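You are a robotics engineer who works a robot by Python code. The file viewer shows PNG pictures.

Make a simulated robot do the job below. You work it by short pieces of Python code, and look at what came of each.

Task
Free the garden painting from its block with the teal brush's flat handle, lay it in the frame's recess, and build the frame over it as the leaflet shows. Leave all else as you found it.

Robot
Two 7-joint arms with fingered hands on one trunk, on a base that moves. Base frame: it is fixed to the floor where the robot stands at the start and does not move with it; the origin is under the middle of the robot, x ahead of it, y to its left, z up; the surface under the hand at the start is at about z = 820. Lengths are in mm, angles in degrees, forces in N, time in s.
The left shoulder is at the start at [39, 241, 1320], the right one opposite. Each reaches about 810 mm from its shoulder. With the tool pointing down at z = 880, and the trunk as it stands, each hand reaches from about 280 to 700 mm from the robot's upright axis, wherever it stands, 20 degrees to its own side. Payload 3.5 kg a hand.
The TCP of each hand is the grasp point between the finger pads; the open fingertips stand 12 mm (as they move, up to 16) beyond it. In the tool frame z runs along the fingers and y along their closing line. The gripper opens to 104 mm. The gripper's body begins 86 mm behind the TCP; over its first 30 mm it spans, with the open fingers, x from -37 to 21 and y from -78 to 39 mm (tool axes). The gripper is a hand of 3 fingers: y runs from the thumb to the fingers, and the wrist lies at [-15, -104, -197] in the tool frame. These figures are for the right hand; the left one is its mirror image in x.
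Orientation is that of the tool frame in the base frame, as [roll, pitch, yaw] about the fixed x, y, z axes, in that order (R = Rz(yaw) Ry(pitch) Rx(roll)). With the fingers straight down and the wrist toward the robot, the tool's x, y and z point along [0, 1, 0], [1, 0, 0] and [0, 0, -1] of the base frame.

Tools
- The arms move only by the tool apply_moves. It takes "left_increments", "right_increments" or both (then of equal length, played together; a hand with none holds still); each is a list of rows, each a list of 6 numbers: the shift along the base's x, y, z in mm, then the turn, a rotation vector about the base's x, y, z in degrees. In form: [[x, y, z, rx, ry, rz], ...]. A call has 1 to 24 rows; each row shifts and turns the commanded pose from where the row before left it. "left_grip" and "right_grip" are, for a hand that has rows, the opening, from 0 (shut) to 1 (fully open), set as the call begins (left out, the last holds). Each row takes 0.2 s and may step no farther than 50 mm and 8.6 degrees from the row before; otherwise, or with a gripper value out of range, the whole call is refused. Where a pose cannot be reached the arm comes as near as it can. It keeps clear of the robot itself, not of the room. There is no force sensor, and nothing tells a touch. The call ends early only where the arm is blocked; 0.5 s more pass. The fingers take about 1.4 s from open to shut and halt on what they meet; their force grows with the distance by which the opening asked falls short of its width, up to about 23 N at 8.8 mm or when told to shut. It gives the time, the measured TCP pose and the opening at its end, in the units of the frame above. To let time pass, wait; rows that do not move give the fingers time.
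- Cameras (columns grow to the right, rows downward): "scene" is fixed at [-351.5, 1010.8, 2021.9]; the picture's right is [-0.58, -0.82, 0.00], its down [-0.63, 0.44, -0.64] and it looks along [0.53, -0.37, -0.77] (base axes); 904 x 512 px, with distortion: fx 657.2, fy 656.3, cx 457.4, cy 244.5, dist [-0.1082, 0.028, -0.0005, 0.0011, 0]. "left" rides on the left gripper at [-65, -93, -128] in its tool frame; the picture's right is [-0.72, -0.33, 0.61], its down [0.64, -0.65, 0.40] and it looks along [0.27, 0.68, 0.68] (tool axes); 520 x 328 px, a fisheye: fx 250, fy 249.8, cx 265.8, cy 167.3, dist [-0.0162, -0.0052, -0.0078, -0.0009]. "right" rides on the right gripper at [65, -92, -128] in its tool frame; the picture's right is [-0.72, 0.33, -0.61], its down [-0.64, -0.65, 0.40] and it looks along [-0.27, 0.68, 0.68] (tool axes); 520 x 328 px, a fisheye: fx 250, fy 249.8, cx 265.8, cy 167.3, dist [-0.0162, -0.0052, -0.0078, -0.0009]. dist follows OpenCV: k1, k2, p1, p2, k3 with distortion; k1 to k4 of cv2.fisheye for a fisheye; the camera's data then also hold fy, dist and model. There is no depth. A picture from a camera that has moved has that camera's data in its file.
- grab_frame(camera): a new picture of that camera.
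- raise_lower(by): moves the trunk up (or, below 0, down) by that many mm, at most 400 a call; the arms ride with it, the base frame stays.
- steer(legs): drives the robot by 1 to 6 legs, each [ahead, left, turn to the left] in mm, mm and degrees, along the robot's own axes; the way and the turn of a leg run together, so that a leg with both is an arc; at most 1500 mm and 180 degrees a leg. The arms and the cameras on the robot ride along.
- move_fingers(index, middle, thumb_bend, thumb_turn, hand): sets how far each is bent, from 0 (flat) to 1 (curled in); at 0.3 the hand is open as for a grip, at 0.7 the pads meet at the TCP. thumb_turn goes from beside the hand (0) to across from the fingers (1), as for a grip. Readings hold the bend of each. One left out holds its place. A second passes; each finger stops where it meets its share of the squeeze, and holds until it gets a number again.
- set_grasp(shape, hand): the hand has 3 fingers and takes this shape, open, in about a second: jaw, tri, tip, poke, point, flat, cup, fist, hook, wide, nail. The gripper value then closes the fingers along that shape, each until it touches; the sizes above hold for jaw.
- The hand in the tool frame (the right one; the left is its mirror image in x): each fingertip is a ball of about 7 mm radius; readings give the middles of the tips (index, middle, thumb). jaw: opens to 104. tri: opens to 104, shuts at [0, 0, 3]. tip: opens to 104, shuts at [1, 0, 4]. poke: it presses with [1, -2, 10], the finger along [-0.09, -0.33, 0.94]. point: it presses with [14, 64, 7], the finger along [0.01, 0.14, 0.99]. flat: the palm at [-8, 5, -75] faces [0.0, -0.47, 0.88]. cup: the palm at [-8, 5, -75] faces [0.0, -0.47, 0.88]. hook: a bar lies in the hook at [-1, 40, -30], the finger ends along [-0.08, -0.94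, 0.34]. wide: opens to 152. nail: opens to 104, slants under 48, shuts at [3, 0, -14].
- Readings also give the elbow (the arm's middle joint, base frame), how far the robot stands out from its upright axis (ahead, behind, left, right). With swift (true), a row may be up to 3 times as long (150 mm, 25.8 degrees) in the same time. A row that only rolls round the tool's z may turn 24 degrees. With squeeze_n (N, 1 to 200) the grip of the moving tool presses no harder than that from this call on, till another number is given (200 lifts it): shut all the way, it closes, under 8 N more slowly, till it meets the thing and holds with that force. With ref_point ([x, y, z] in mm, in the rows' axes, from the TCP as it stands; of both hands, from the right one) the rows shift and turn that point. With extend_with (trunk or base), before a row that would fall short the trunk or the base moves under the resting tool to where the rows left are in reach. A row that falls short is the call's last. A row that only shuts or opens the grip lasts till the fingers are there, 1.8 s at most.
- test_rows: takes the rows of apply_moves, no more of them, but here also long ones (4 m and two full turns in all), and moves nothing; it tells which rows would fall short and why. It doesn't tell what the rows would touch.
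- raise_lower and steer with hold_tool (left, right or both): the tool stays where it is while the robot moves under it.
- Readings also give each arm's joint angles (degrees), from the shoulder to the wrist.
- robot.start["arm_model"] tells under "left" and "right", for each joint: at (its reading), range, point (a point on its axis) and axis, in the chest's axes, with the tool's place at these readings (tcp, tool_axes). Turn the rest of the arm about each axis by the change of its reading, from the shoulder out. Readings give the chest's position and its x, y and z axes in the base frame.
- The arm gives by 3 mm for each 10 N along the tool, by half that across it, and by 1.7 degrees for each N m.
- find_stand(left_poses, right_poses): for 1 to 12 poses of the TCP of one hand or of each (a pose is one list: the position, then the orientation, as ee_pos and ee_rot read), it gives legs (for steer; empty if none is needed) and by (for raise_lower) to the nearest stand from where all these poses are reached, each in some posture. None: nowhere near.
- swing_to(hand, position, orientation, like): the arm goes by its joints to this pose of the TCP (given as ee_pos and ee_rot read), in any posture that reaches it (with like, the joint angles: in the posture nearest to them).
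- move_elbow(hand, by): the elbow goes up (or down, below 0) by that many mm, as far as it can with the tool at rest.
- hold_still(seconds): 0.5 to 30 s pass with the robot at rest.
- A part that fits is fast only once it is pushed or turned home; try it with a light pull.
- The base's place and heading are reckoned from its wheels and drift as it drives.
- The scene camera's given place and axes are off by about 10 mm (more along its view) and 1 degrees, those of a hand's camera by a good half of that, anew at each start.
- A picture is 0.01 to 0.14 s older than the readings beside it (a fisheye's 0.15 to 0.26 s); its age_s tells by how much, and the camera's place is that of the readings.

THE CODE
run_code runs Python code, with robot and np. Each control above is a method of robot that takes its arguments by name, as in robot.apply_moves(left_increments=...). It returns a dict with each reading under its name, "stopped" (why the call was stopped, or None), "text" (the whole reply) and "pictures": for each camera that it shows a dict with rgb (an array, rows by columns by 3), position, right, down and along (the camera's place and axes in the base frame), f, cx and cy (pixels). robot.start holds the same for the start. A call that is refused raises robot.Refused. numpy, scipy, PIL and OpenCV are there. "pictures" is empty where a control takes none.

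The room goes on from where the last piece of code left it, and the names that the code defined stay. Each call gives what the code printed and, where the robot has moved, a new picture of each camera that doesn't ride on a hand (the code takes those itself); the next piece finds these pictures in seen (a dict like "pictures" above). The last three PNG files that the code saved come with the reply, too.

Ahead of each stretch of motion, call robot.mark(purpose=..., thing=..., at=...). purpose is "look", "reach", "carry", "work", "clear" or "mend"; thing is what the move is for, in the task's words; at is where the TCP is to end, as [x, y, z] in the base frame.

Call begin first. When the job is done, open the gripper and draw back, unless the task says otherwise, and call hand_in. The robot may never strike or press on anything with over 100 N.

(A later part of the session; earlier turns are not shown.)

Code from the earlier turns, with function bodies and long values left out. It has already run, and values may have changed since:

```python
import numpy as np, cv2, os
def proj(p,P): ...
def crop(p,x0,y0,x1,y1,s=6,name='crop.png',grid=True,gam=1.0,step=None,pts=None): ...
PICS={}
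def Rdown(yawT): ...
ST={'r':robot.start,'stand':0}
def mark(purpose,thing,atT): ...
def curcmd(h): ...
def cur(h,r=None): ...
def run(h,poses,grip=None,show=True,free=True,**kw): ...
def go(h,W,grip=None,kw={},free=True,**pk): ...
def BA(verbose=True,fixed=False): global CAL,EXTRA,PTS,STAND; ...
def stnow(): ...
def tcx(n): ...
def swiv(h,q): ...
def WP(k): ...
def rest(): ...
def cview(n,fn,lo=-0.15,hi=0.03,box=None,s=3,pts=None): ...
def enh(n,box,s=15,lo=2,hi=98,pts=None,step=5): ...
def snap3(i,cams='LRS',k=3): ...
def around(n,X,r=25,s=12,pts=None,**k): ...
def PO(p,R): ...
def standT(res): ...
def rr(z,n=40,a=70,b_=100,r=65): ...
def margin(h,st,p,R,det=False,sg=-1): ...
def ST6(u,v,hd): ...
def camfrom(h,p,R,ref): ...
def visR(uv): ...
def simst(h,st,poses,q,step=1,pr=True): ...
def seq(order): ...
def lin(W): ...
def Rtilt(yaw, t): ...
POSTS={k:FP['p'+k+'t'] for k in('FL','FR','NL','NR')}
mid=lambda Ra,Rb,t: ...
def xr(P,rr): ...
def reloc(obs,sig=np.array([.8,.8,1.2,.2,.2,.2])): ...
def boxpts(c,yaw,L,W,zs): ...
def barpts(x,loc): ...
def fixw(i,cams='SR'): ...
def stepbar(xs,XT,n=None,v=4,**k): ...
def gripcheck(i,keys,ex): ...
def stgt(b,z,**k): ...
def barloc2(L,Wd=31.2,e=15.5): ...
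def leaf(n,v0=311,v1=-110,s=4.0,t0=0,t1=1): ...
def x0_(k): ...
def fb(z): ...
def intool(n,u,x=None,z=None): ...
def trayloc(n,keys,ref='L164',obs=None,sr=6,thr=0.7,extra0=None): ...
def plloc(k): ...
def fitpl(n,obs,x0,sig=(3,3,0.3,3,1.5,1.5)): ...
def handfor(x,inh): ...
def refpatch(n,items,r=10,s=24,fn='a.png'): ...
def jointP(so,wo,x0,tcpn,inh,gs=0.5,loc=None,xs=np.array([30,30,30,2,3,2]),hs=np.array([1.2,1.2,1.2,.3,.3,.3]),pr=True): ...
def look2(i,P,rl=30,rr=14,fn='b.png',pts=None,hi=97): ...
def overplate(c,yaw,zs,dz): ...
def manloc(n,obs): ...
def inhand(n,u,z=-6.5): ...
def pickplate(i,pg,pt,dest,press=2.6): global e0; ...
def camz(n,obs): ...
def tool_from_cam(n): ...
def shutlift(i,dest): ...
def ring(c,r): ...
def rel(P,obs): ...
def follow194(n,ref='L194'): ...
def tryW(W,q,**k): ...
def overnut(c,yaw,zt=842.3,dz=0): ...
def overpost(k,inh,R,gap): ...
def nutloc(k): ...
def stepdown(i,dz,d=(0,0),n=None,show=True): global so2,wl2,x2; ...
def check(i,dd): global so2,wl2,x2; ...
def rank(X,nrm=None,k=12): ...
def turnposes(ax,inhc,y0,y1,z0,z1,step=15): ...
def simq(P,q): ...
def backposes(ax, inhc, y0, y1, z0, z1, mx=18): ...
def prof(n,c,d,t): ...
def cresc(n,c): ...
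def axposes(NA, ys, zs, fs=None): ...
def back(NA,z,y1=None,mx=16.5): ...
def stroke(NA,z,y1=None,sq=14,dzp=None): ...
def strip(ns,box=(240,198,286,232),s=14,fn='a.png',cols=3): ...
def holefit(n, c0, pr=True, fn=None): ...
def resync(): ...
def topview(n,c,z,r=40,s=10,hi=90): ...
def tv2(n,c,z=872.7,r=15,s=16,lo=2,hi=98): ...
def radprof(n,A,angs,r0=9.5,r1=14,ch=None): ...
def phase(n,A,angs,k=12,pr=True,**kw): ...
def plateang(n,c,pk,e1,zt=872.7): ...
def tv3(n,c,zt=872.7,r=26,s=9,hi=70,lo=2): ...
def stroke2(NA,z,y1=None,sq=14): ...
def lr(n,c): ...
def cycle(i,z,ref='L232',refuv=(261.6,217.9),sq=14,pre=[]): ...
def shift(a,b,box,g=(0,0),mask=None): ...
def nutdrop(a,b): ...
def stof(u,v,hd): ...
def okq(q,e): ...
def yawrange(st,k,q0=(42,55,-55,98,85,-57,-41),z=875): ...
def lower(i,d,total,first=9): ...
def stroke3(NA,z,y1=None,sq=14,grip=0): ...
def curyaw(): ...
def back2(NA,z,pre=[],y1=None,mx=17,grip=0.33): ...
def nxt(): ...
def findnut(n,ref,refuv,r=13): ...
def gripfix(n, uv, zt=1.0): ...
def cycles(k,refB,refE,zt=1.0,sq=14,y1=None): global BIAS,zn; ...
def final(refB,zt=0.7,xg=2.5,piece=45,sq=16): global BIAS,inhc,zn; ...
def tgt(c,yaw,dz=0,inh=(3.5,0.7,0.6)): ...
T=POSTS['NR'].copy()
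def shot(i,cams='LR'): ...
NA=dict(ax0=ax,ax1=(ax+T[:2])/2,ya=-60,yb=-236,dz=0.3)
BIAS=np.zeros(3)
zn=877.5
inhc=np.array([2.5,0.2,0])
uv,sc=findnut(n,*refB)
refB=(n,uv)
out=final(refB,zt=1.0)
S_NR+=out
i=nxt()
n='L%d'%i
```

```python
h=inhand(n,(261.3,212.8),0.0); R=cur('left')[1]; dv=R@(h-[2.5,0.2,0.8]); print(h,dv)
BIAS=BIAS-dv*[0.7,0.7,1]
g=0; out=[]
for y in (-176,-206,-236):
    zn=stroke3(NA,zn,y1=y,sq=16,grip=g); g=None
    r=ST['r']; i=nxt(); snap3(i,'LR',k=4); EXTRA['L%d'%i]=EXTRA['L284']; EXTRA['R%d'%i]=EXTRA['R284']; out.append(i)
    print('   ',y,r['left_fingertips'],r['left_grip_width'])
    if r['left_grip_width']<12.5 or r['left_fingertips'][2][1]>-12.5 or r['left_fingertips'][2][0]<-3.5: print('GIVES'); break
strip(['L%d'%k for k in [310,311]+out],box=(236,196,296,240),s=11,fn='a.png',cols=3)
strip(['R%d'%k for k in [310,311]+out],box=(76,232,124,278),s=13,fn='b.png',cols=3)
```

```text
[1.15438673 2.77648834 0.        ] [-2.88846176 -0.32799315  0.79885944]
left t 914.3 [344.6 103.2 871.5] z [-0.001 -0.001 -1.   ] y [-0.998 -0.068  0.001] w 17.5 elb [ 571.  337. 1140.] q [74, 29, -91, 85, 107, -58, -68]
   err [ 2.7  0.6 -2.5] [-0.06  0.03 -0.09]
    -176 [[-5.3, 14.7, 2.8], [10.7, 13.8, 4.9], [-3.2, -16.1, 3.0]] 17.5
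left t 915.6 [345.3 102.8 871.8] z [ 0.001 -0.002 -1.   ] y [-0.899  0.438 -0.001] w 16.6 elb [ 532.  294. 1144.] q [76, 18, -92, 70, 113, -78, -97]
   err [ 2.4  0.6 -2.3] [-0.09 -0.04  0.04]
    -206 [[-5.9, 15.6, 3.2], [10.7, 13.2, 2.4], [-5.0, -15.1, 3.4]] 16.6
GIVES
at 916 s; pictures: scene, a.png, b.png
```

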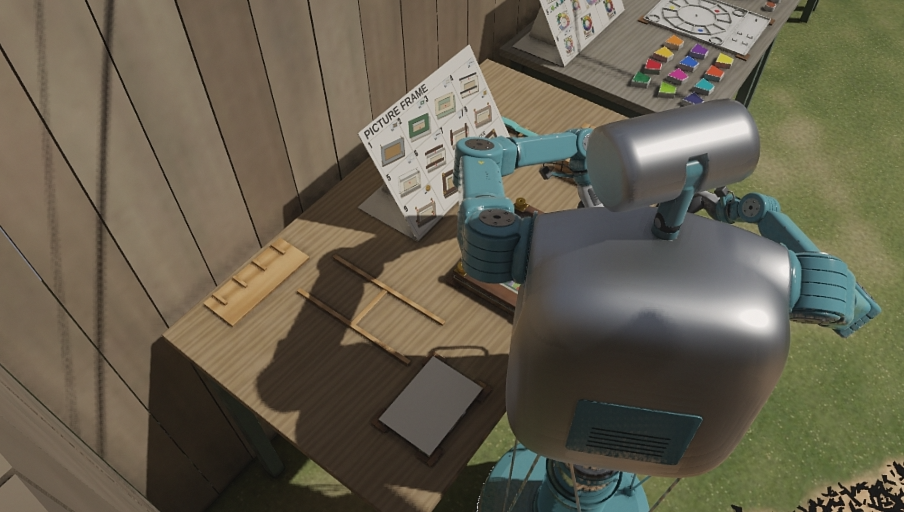

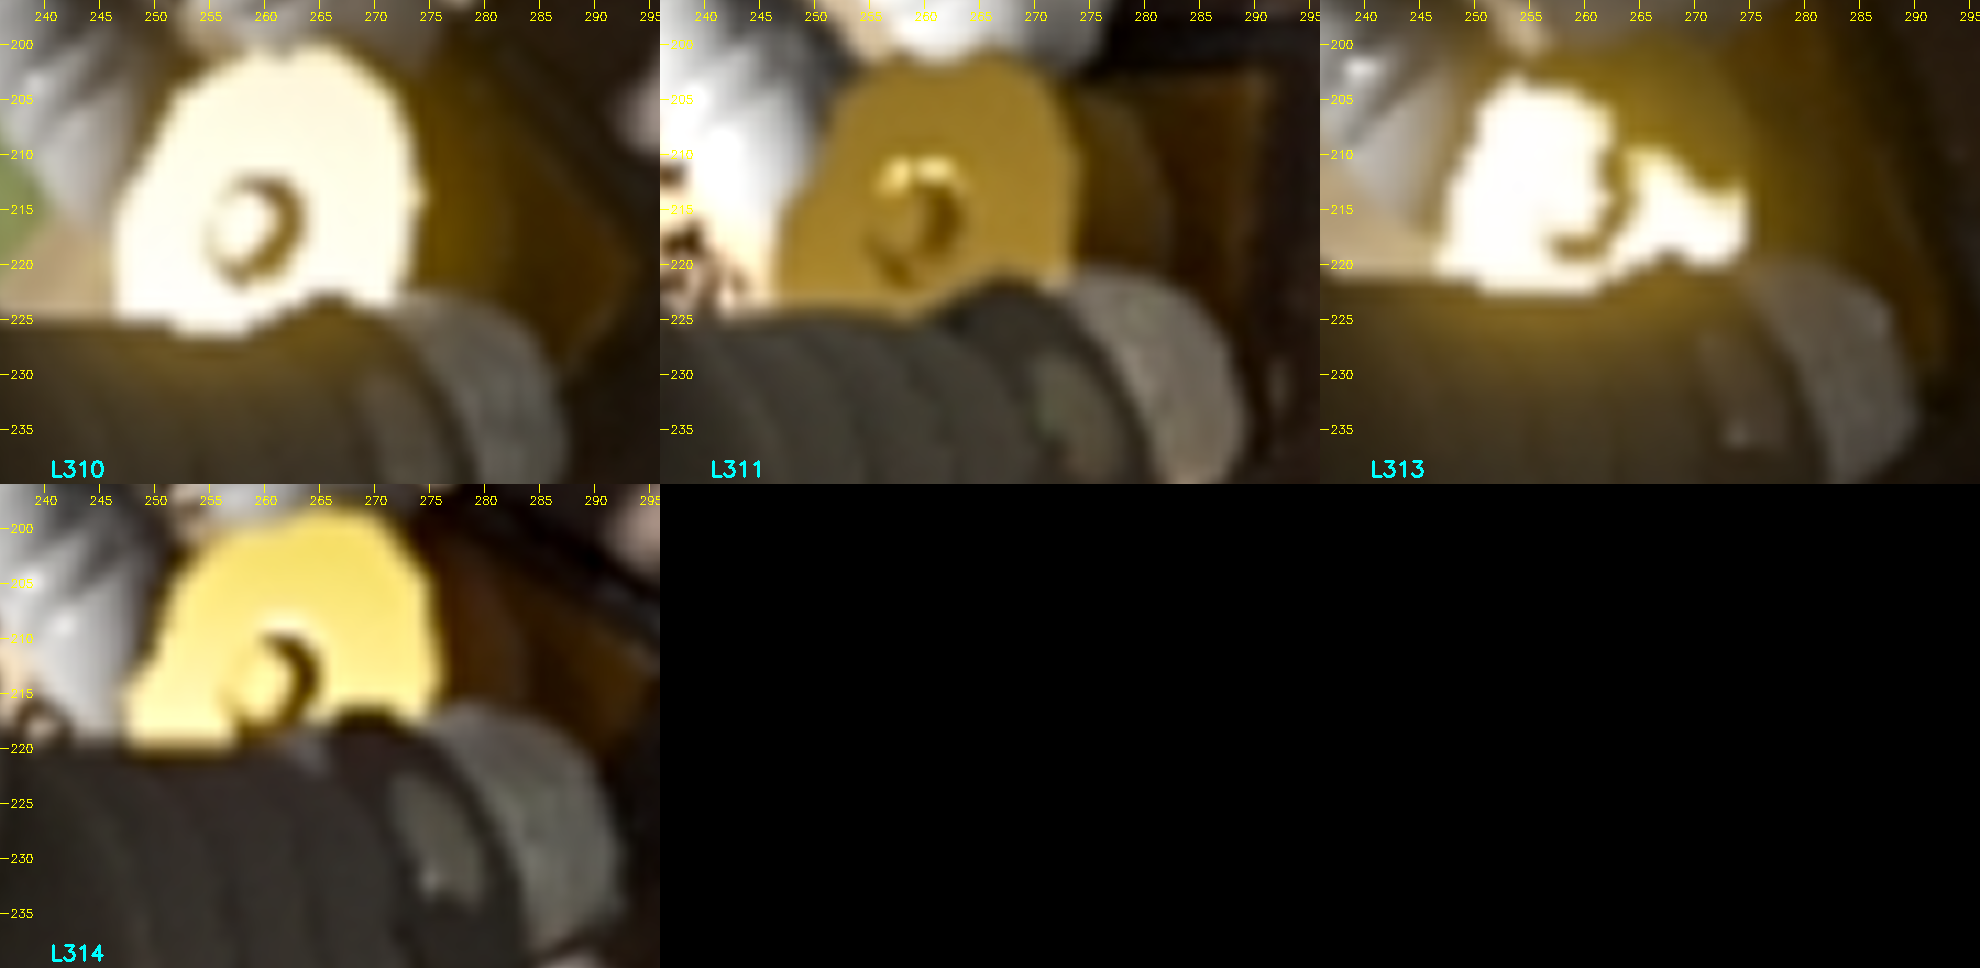

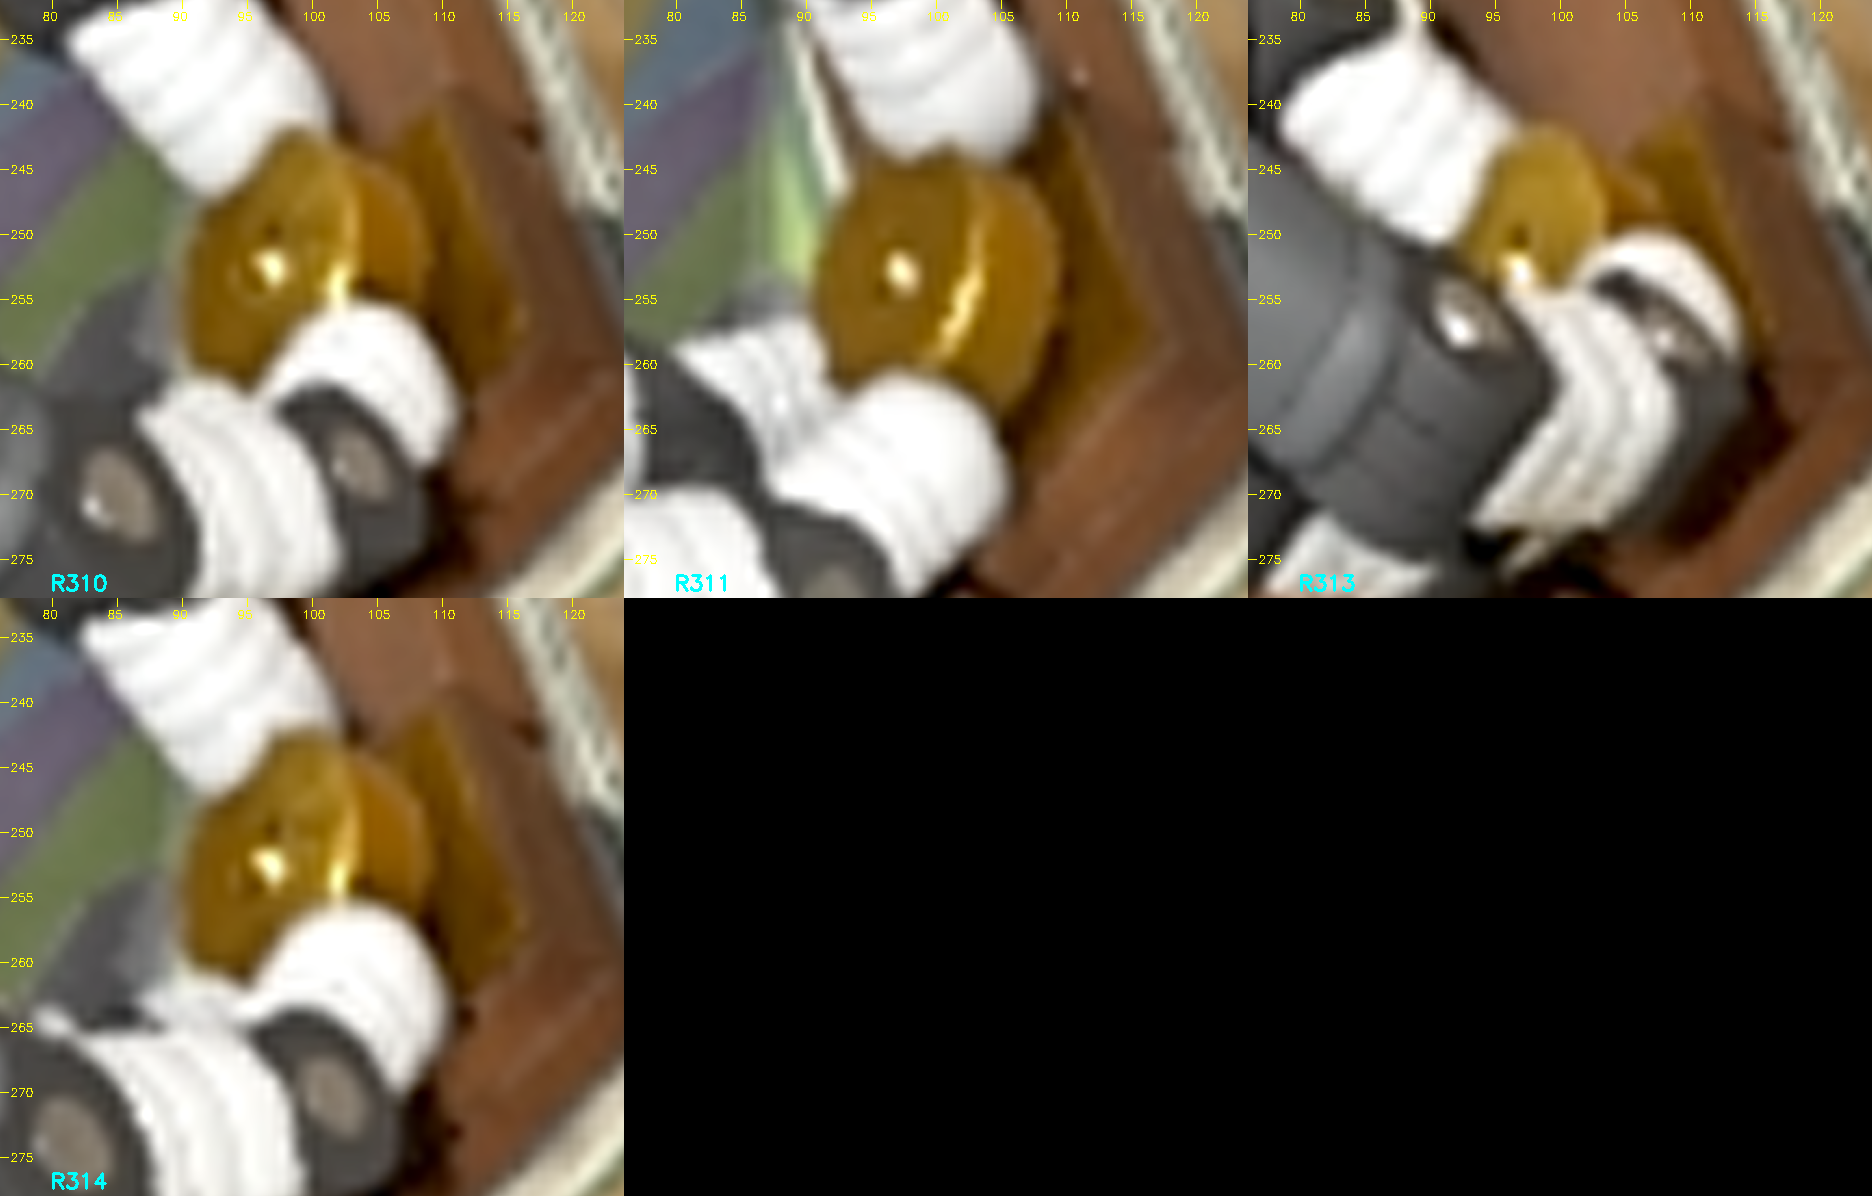

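```python
inhc=np.array([4.2,0.2,0]); T=POSTS['FR'].copy()
pc,Rc=curcmd('left'); print(pc,cur('left')[0])
for ya,yb in ((-25,-200),(-32,-207)):
    pe=np.r_[T[:2],876.3+1+22]-Rdown(ya)@inhc
    W=[(pc+[0,0,30],Rdown(-195)),((400,105,906),Rdown(-130)),((470,105,906),Rdown(-70)),(pe,Rdown(ya))]
    P,m,Q=tryW(W,ST['r']['left_joint angles'],rad=20); print(len(P),m,Q[-1].round(),swiv('left',Q[-1]))
    q,m=simst('left',stnow(),turnposes(T,inhc,ya,yb,877,877,8),Q[-1],step=3); print(m)
```

```text
[342.96053498 102.2817129  874.15442187] [345.3294425  102.83868059 871.83166177]
26 [ 20.  38.  73. 234. -13.  -0.] [ 68.  39. -83. 105.  31. -95. 104.] 81.09132275757068
   [529.  97. 877.] [67, 41, -85, 105, 29, -87, 99] sw 83 td 252 e 0.0 elb [ 601.  396. 1124.] wr [ 449.  166. 1074.]
   [528.  98. 877.] [69, 48, -88, 108, 30, -68, 80] sw 88 td 262 e 0.0 elb [ 620.  428. 1141.] wr [ 483.  194. 1074.]
   [527. 100. 877.] [72, 54, -92, 106, 40, -48, 54] sw 92 td 284 e 0.0 elb [ 632.  449. 1160.] wr [ 525.  205. 1074.]
   [527. 101. 877.] [80, 55, -101, 99, 68, -32, 13] sw 99 td 313 e 0.1 elb [ 638.  447. 1183.] wr [ 568.  199. 1074.]
   [528. 103. 877.] [80, 52, -99, 88, 106, -37, -42] sw 98 td 325 e 0.1 elb [ 633.  433. 1180.] wr [ 605.  176. 1074.]
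   [529. 104. 877.] [77, 45, -92, 74, 119, -56, -75] sw 94 td 314 e 0.0 elb [ 619.  404. 1166.] wr [ 629.  139. 1074.]
   [531. 104. 877.] [78, 36, -91, 58, 122, -76, -100] sw 93 td 294 e 0.0 elb [ 595.  360. 1160.] wr [ 636.   96. 1074.]
   [533. 104. 877.] [79, 24, -93, 41, 119, -92, -123] sw 94 td 268 e 0.0 elb [ 557.  312. 1159.] wr [ 626.   54. 1074.]
[ 23.  30.  41. 252. -19.  -0.]
25 [ 25.  38.  73. 234. -13.  -0.] [ 69.  41. -84. 107.  31. -90.  99.] 82.48246548506033
   [528.  97. 877.] [67, 43, -86, 106, 28, -82, 94] sw 84 td 253 e 0.0 elb [ 607.  406. 1129.] wr [ 458.  176. 1074.]
   [527.  98. 877.] [69, 50, -89, 108, 31, -62, 74] sw 89 td 267 e 0.0 elb [ 625.  436. 1146.] wr [ 495.  199. 1074.]
   [527. 100. 877.] [74, 55, -94, 105, 45, -42, 44] sw 94 td 292 e 0.1 elb [ 635.  451. 1166.] wr [ 538.  205. 1074.]
   [527. 102. 877.] [82, 54, -103, 96, 81, -30, -4] sw 100 td 317 e 0.2 elb [ 637.  443. 1187.] wr [ 580.  194. 1074.]
   [528. 103. 877.] [79, 51, -96, 84, 112, -43, -54] sw 97 td 324 e 0.1 elb [ 630.  427. 1175.] wr [ 613.  166. 1074.]
   [530. 104. 877.] [77, 43, -91, 69, 121, -62, -83] sw 93 td 308 e 0.0 elb [ 614.  392. 1164.] wr [ 633.  127. 1074.]
   [532. 104. 877.] [78, 33, -91, 53, 122, -81, -107] sw 93 td 287 e 0.0 elb [ 585.  346. 1160.] wr [ 635.   84. 1074.]
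   [533. 104. 877.] [80, 21, -94, 36, 118, -96, -130] sw 94 td 259 e 0.0 elb [ 543.  299. 1159.] wr [ 620.   43. 1074.]
[ 19.  30.  36. 253. -20.  -0.]
at 916 s; pictures: none, as the robot has not moved
```

```python
mark('clear','nut',pc+[0,0,30])
run('left',[(pc+[0,0,-0.5],Rc),(pc+[0,0,-0.5],Rdown(-204)),(pc+[0,0,0],Rdown(-202))],grip=0.33,free=False,show=False)
print(ST['r']['left_fingertips'],ST['r']['left_grip_width'])
ya,yb=-28,-200
pe=np.r_[T[:2],876.3+1+20]-Rdown(ya)@inhc+[-1.5,-0.5,1.5]
mark('reach','nut',pe-[0,0,20])
W=[(pc+[0,0,32],Rdown(-195)),((400,105,908),Rdown(-130)),((470,105,908),Rdown(-70)),(pe,Rdown(ya))]
go('left',W,rad=20,free=False,w=8.3)
i=nxt(); shot(i); n='L%d'%i; rn='R%d'%i
keys=('cwTL','cwTR','cwBL','cwBR','pNRt','pFRt','rNRo','rNRi','pFLt','pNLt')
crop(PICS[n],0,0,519,327,s=3,name='a.png',gam=0.8,pts=proj(tcx(n),np.array([WP(k) for k in keys])))
look2(i,T+[0,0,2],30,20,pts=np.array([T,T+[0,0,3.6]]+list(ring(T+[0,0,3.6],11.6))))
strip(['R302','R307','R311',rn],box=(76,232,124,278),s=13,fn='c.png',cols=2)
```

```text
[[-6.8, 24.2, 4.5], [10.6, 23.8, 3.2], [-0.1, -25.1, 3.0]] 33.3
left t 922.8 [528.9  96.  896.3] z [-0.002  0.001 -1.   ] y [ 0.881 -0.472 -0.003] w 33.3 elb [ 599.  394. 1123.] q [66, 40, -81, 105, 30, -93, 100]
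   err [ 1.3 -0.  -2.5] [ 0.08  0.14 -0.19]
dev [ 1.31 -0.08 -2.55] [[-6.8, 24.2, 4.5], [10.6, 23.8, 3.2], [-0.1, -25.1, 3.0]] 33.3
at 923 s; pictures: scene, a.png, b.png, c.png
```

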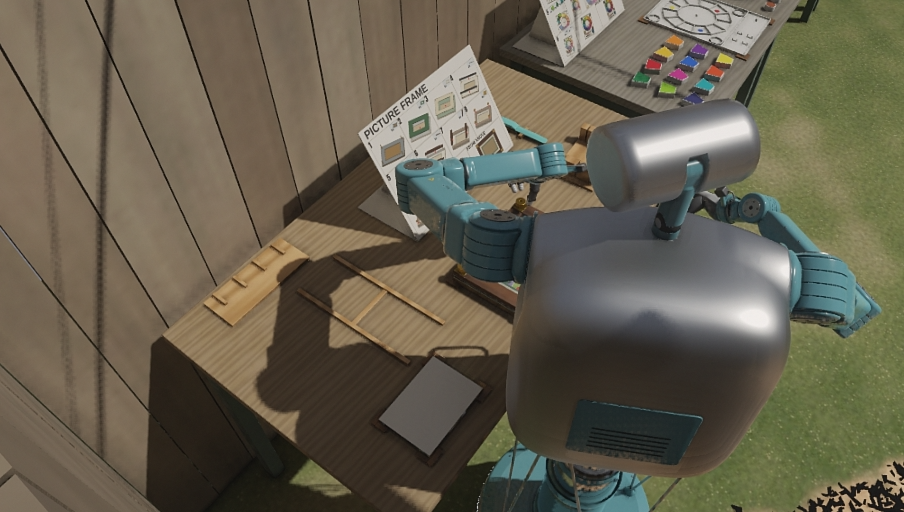

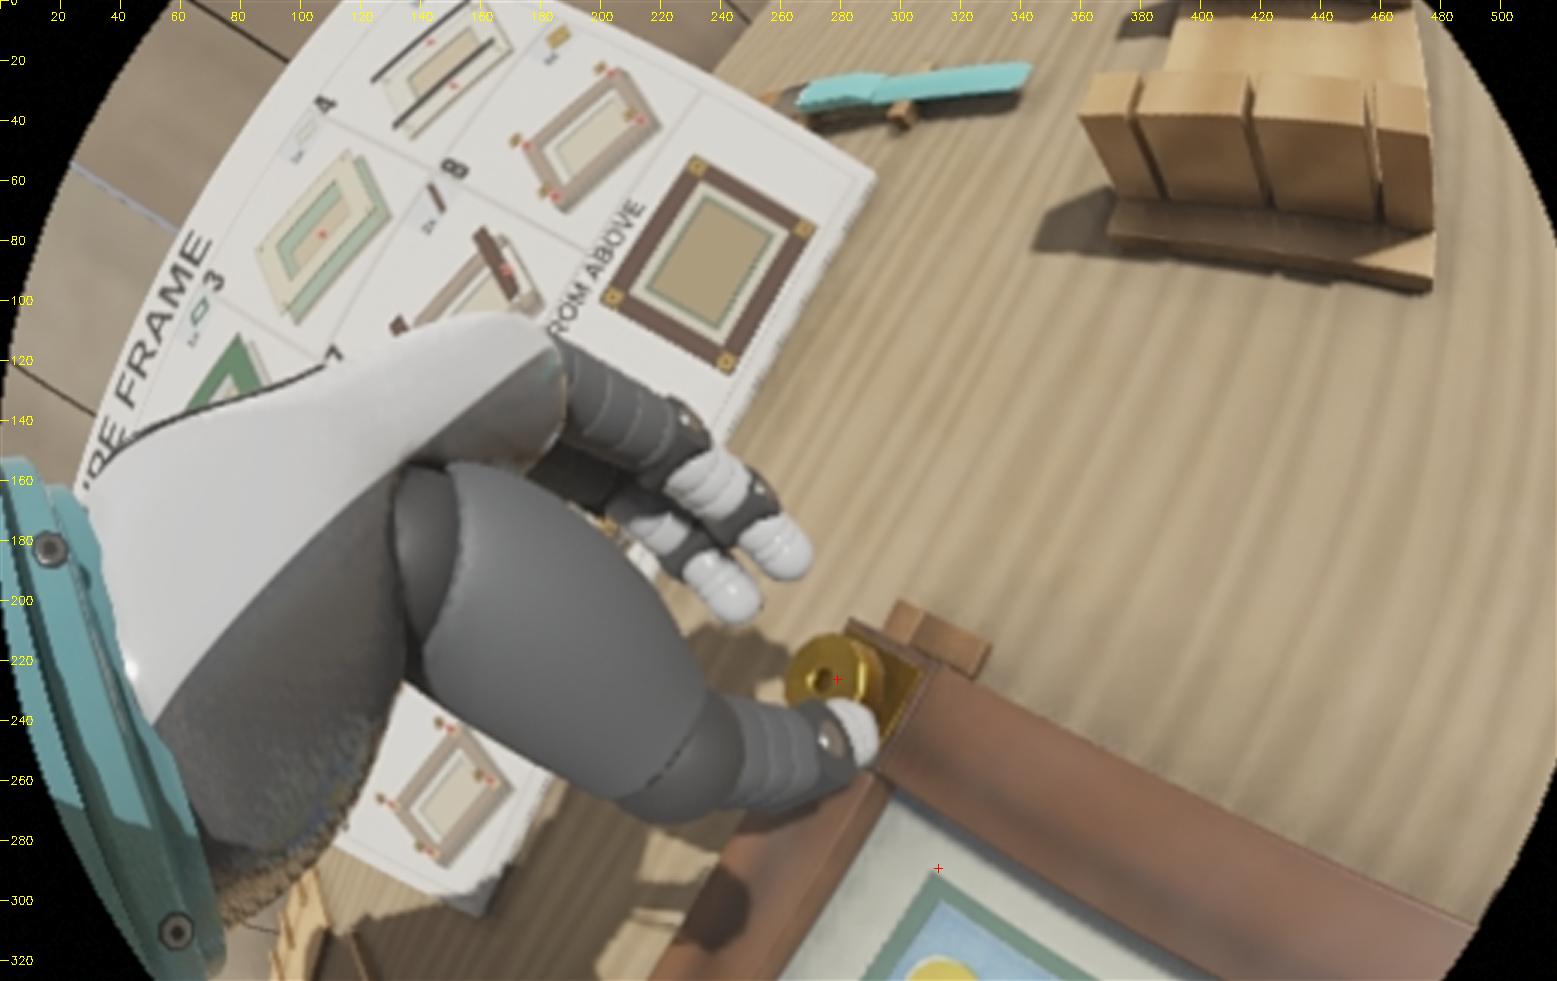

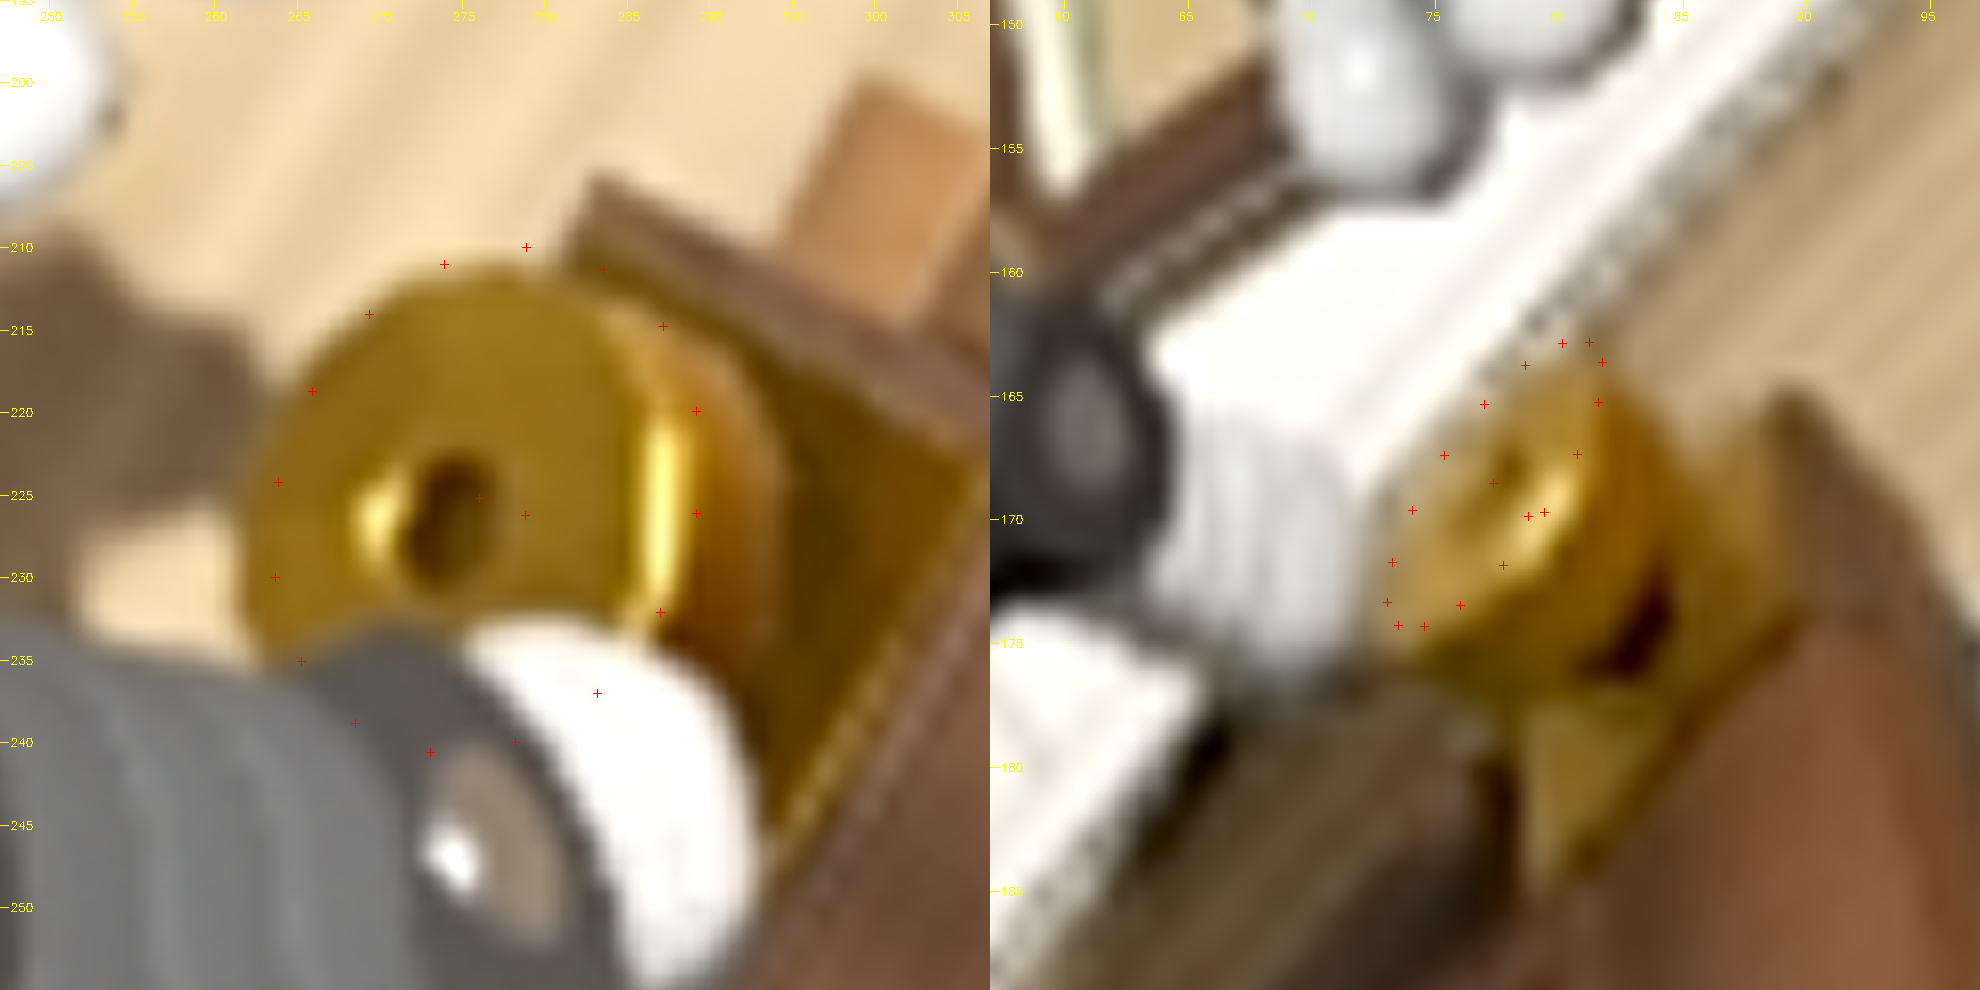

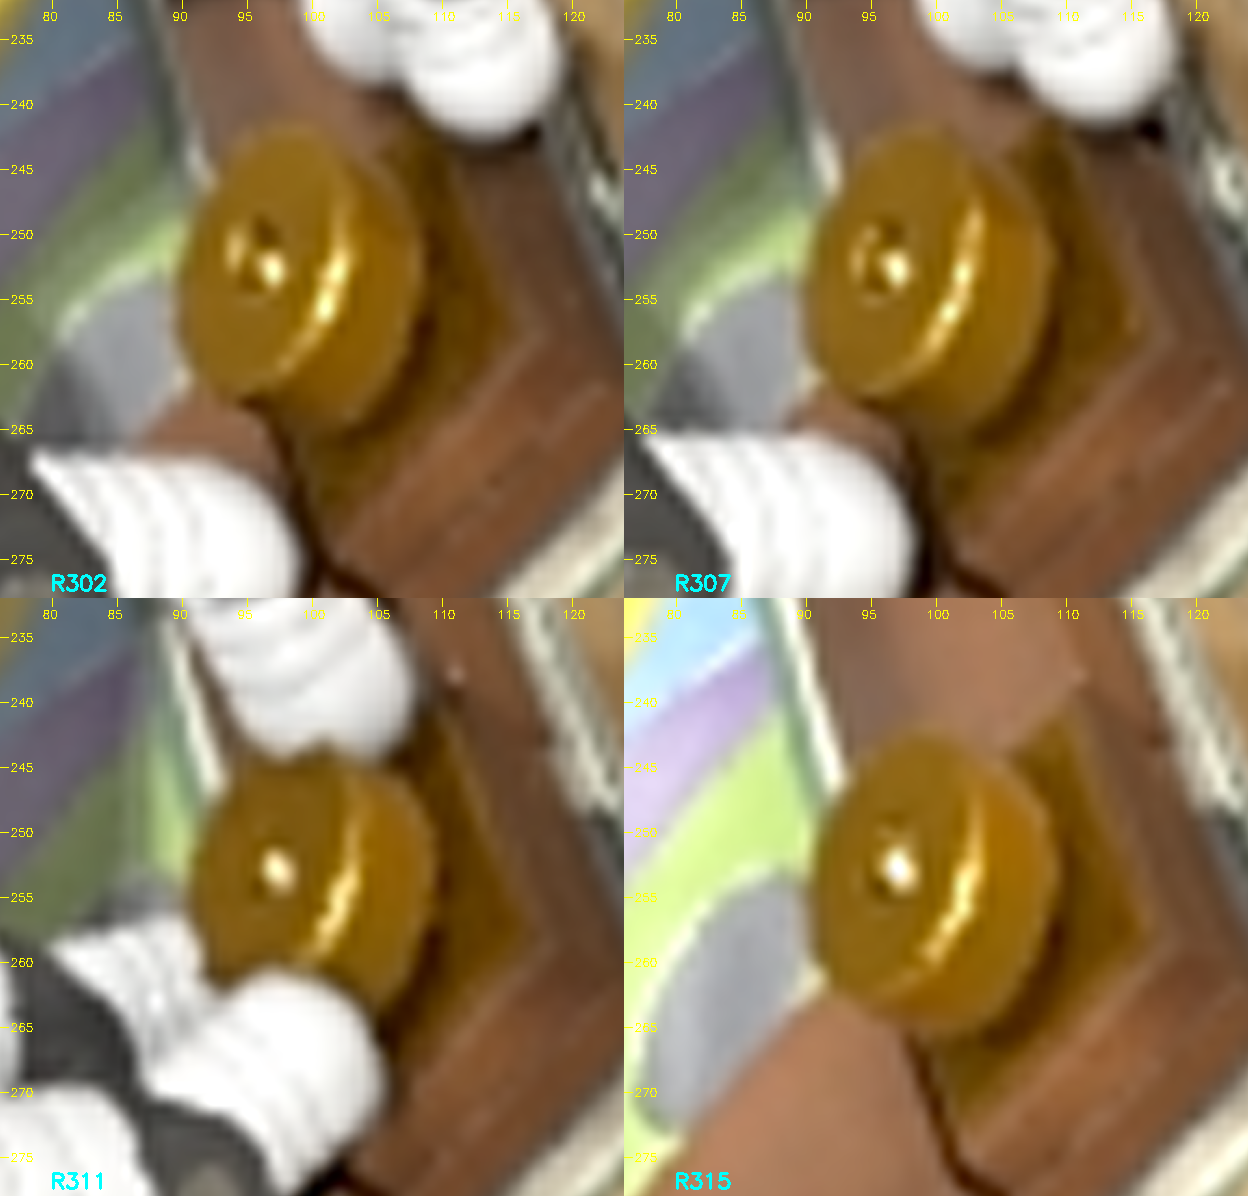

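```python
resync(); pc,Rc=curcmd('left')
h=inhand(n,(273.1,226.8),19.3); print(h,pc)
Rn=Rdown(ya); pe=pc+Rc@h-Rn@np.array([4.2,0.2,1.4]); print(pe)
mark('reach','nut',pe)
run('left',[(np.r_[pc[:2]*0.3+pe[:2]*0.7,pc[2]-4],Rn),(np.r_[pe[:2],pc[2]-11],Rn),(pe+[0,0,2],Rn),(pe,Rn)],free=False)
i=nxt(); shot(i); n='L%d'%i; rn='R%d'%i
look2(i,T+[0,0,2],30,20,pts=np.array([T,T+[0,0,3.6]]+list(ring(T+[0,0,3.6],11.6))))
```

```text
[ 7.28167953  0.14020116 19.3       ] [528.91544456  95.92716096 896.25140335]
[530.28896003  98.688805   878.35182288]
left t 924.5 [530.8  98.6 879. ] z [ 0.001 -0.004 -1.   ] y [ 0.885 -0.465  0.003] w 33.3 elb [ 594.  394. 1113.] q [64, 39, -82, 104, 27, -92, 102]
   err [ 0.5 -0.1  0.7] [-0.24 -0.07  0.31]
dev [ 0.51 -0.13  0.66] [[-6.8, 24.2, 4.5], [10.6, 23.8, 3.2], [-0.1, -25.1, 3.0]] 33.3
at 925 s; pictures: scene, b.png
```

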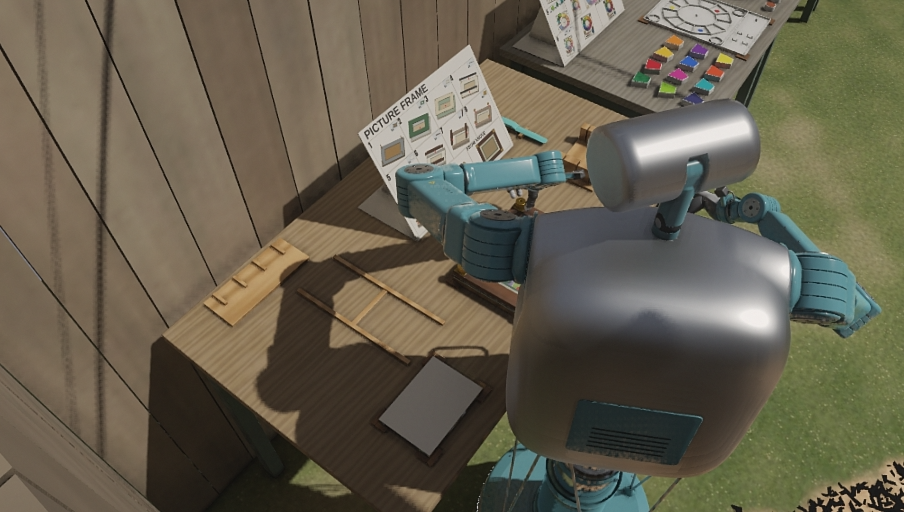

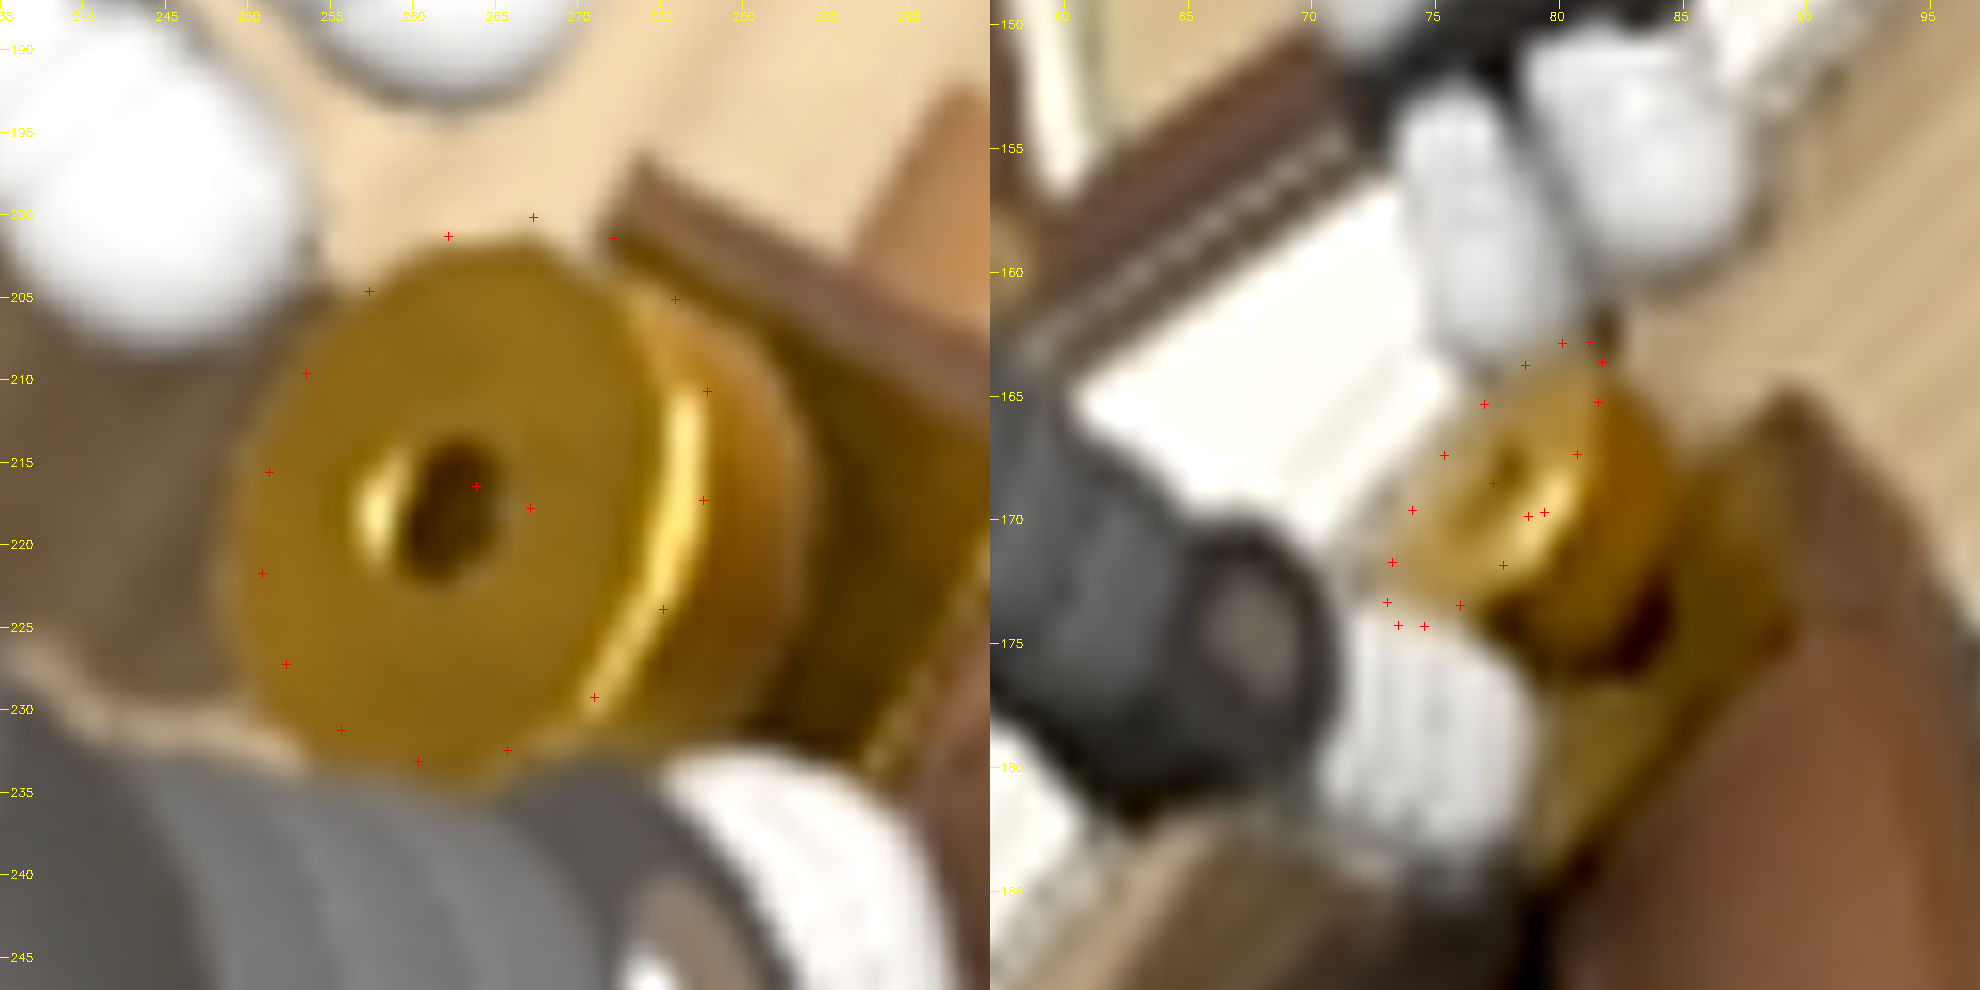

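```python
uv=(261.5,218.3); refB=(n,uv); inhc=np.array([3.2,0.2,0]); dv,h=gripfix(n,uv,1.0); print(dv,h)
pc,Rc=curcmd('left'); ax=(pc+Rc@h)[:2]; print(ax,T)
NA=dict(ax0=ax,ax1=ax-[0.7,1.0],ya=-28,yb=-200,dz=-0.5); BIAS=np.zeros(3); zn=pc[2]+dv[2]; S_FR=[i]
zn=stroke3(NA,zn,grip=0)
i=nxt(); shot(i); n='L%d'%i; rn='R%d'%i; S_FR.append(i)
look2(i,T+[0,0,2],30,20,pts=np.array([T,T+[0,0,3.1]]+list(ring(T+[0,0,3.1],11.6))))
```

```text
[-0.03354565  0.8105226  -1.70343889] [ 3.90742817 -0.21148711  2.7       ]
[531.9366544  102.23814648] [531.25557647 100.12350318 872.7       ]
left t 929.9 [533.3 105.5 877.2] z [-0.011  0.    -1.   ] y [-0.941  0.339  0.01 ] w 14.6 elb [ 555.  311. 1155.] q [77, 24, -87, 40, 115, -94, -123]
   err [0.8 1.3 1.5] [0.03 0.61 0.18]
dev [0.26 0.89 1.99] [[-6.2, 12.0, 4.0], [11.6, 16.2, 3.3], [-0.2, -16.0, 2.9]] 14.5
at 930 s; pictures: scene, b.png
```

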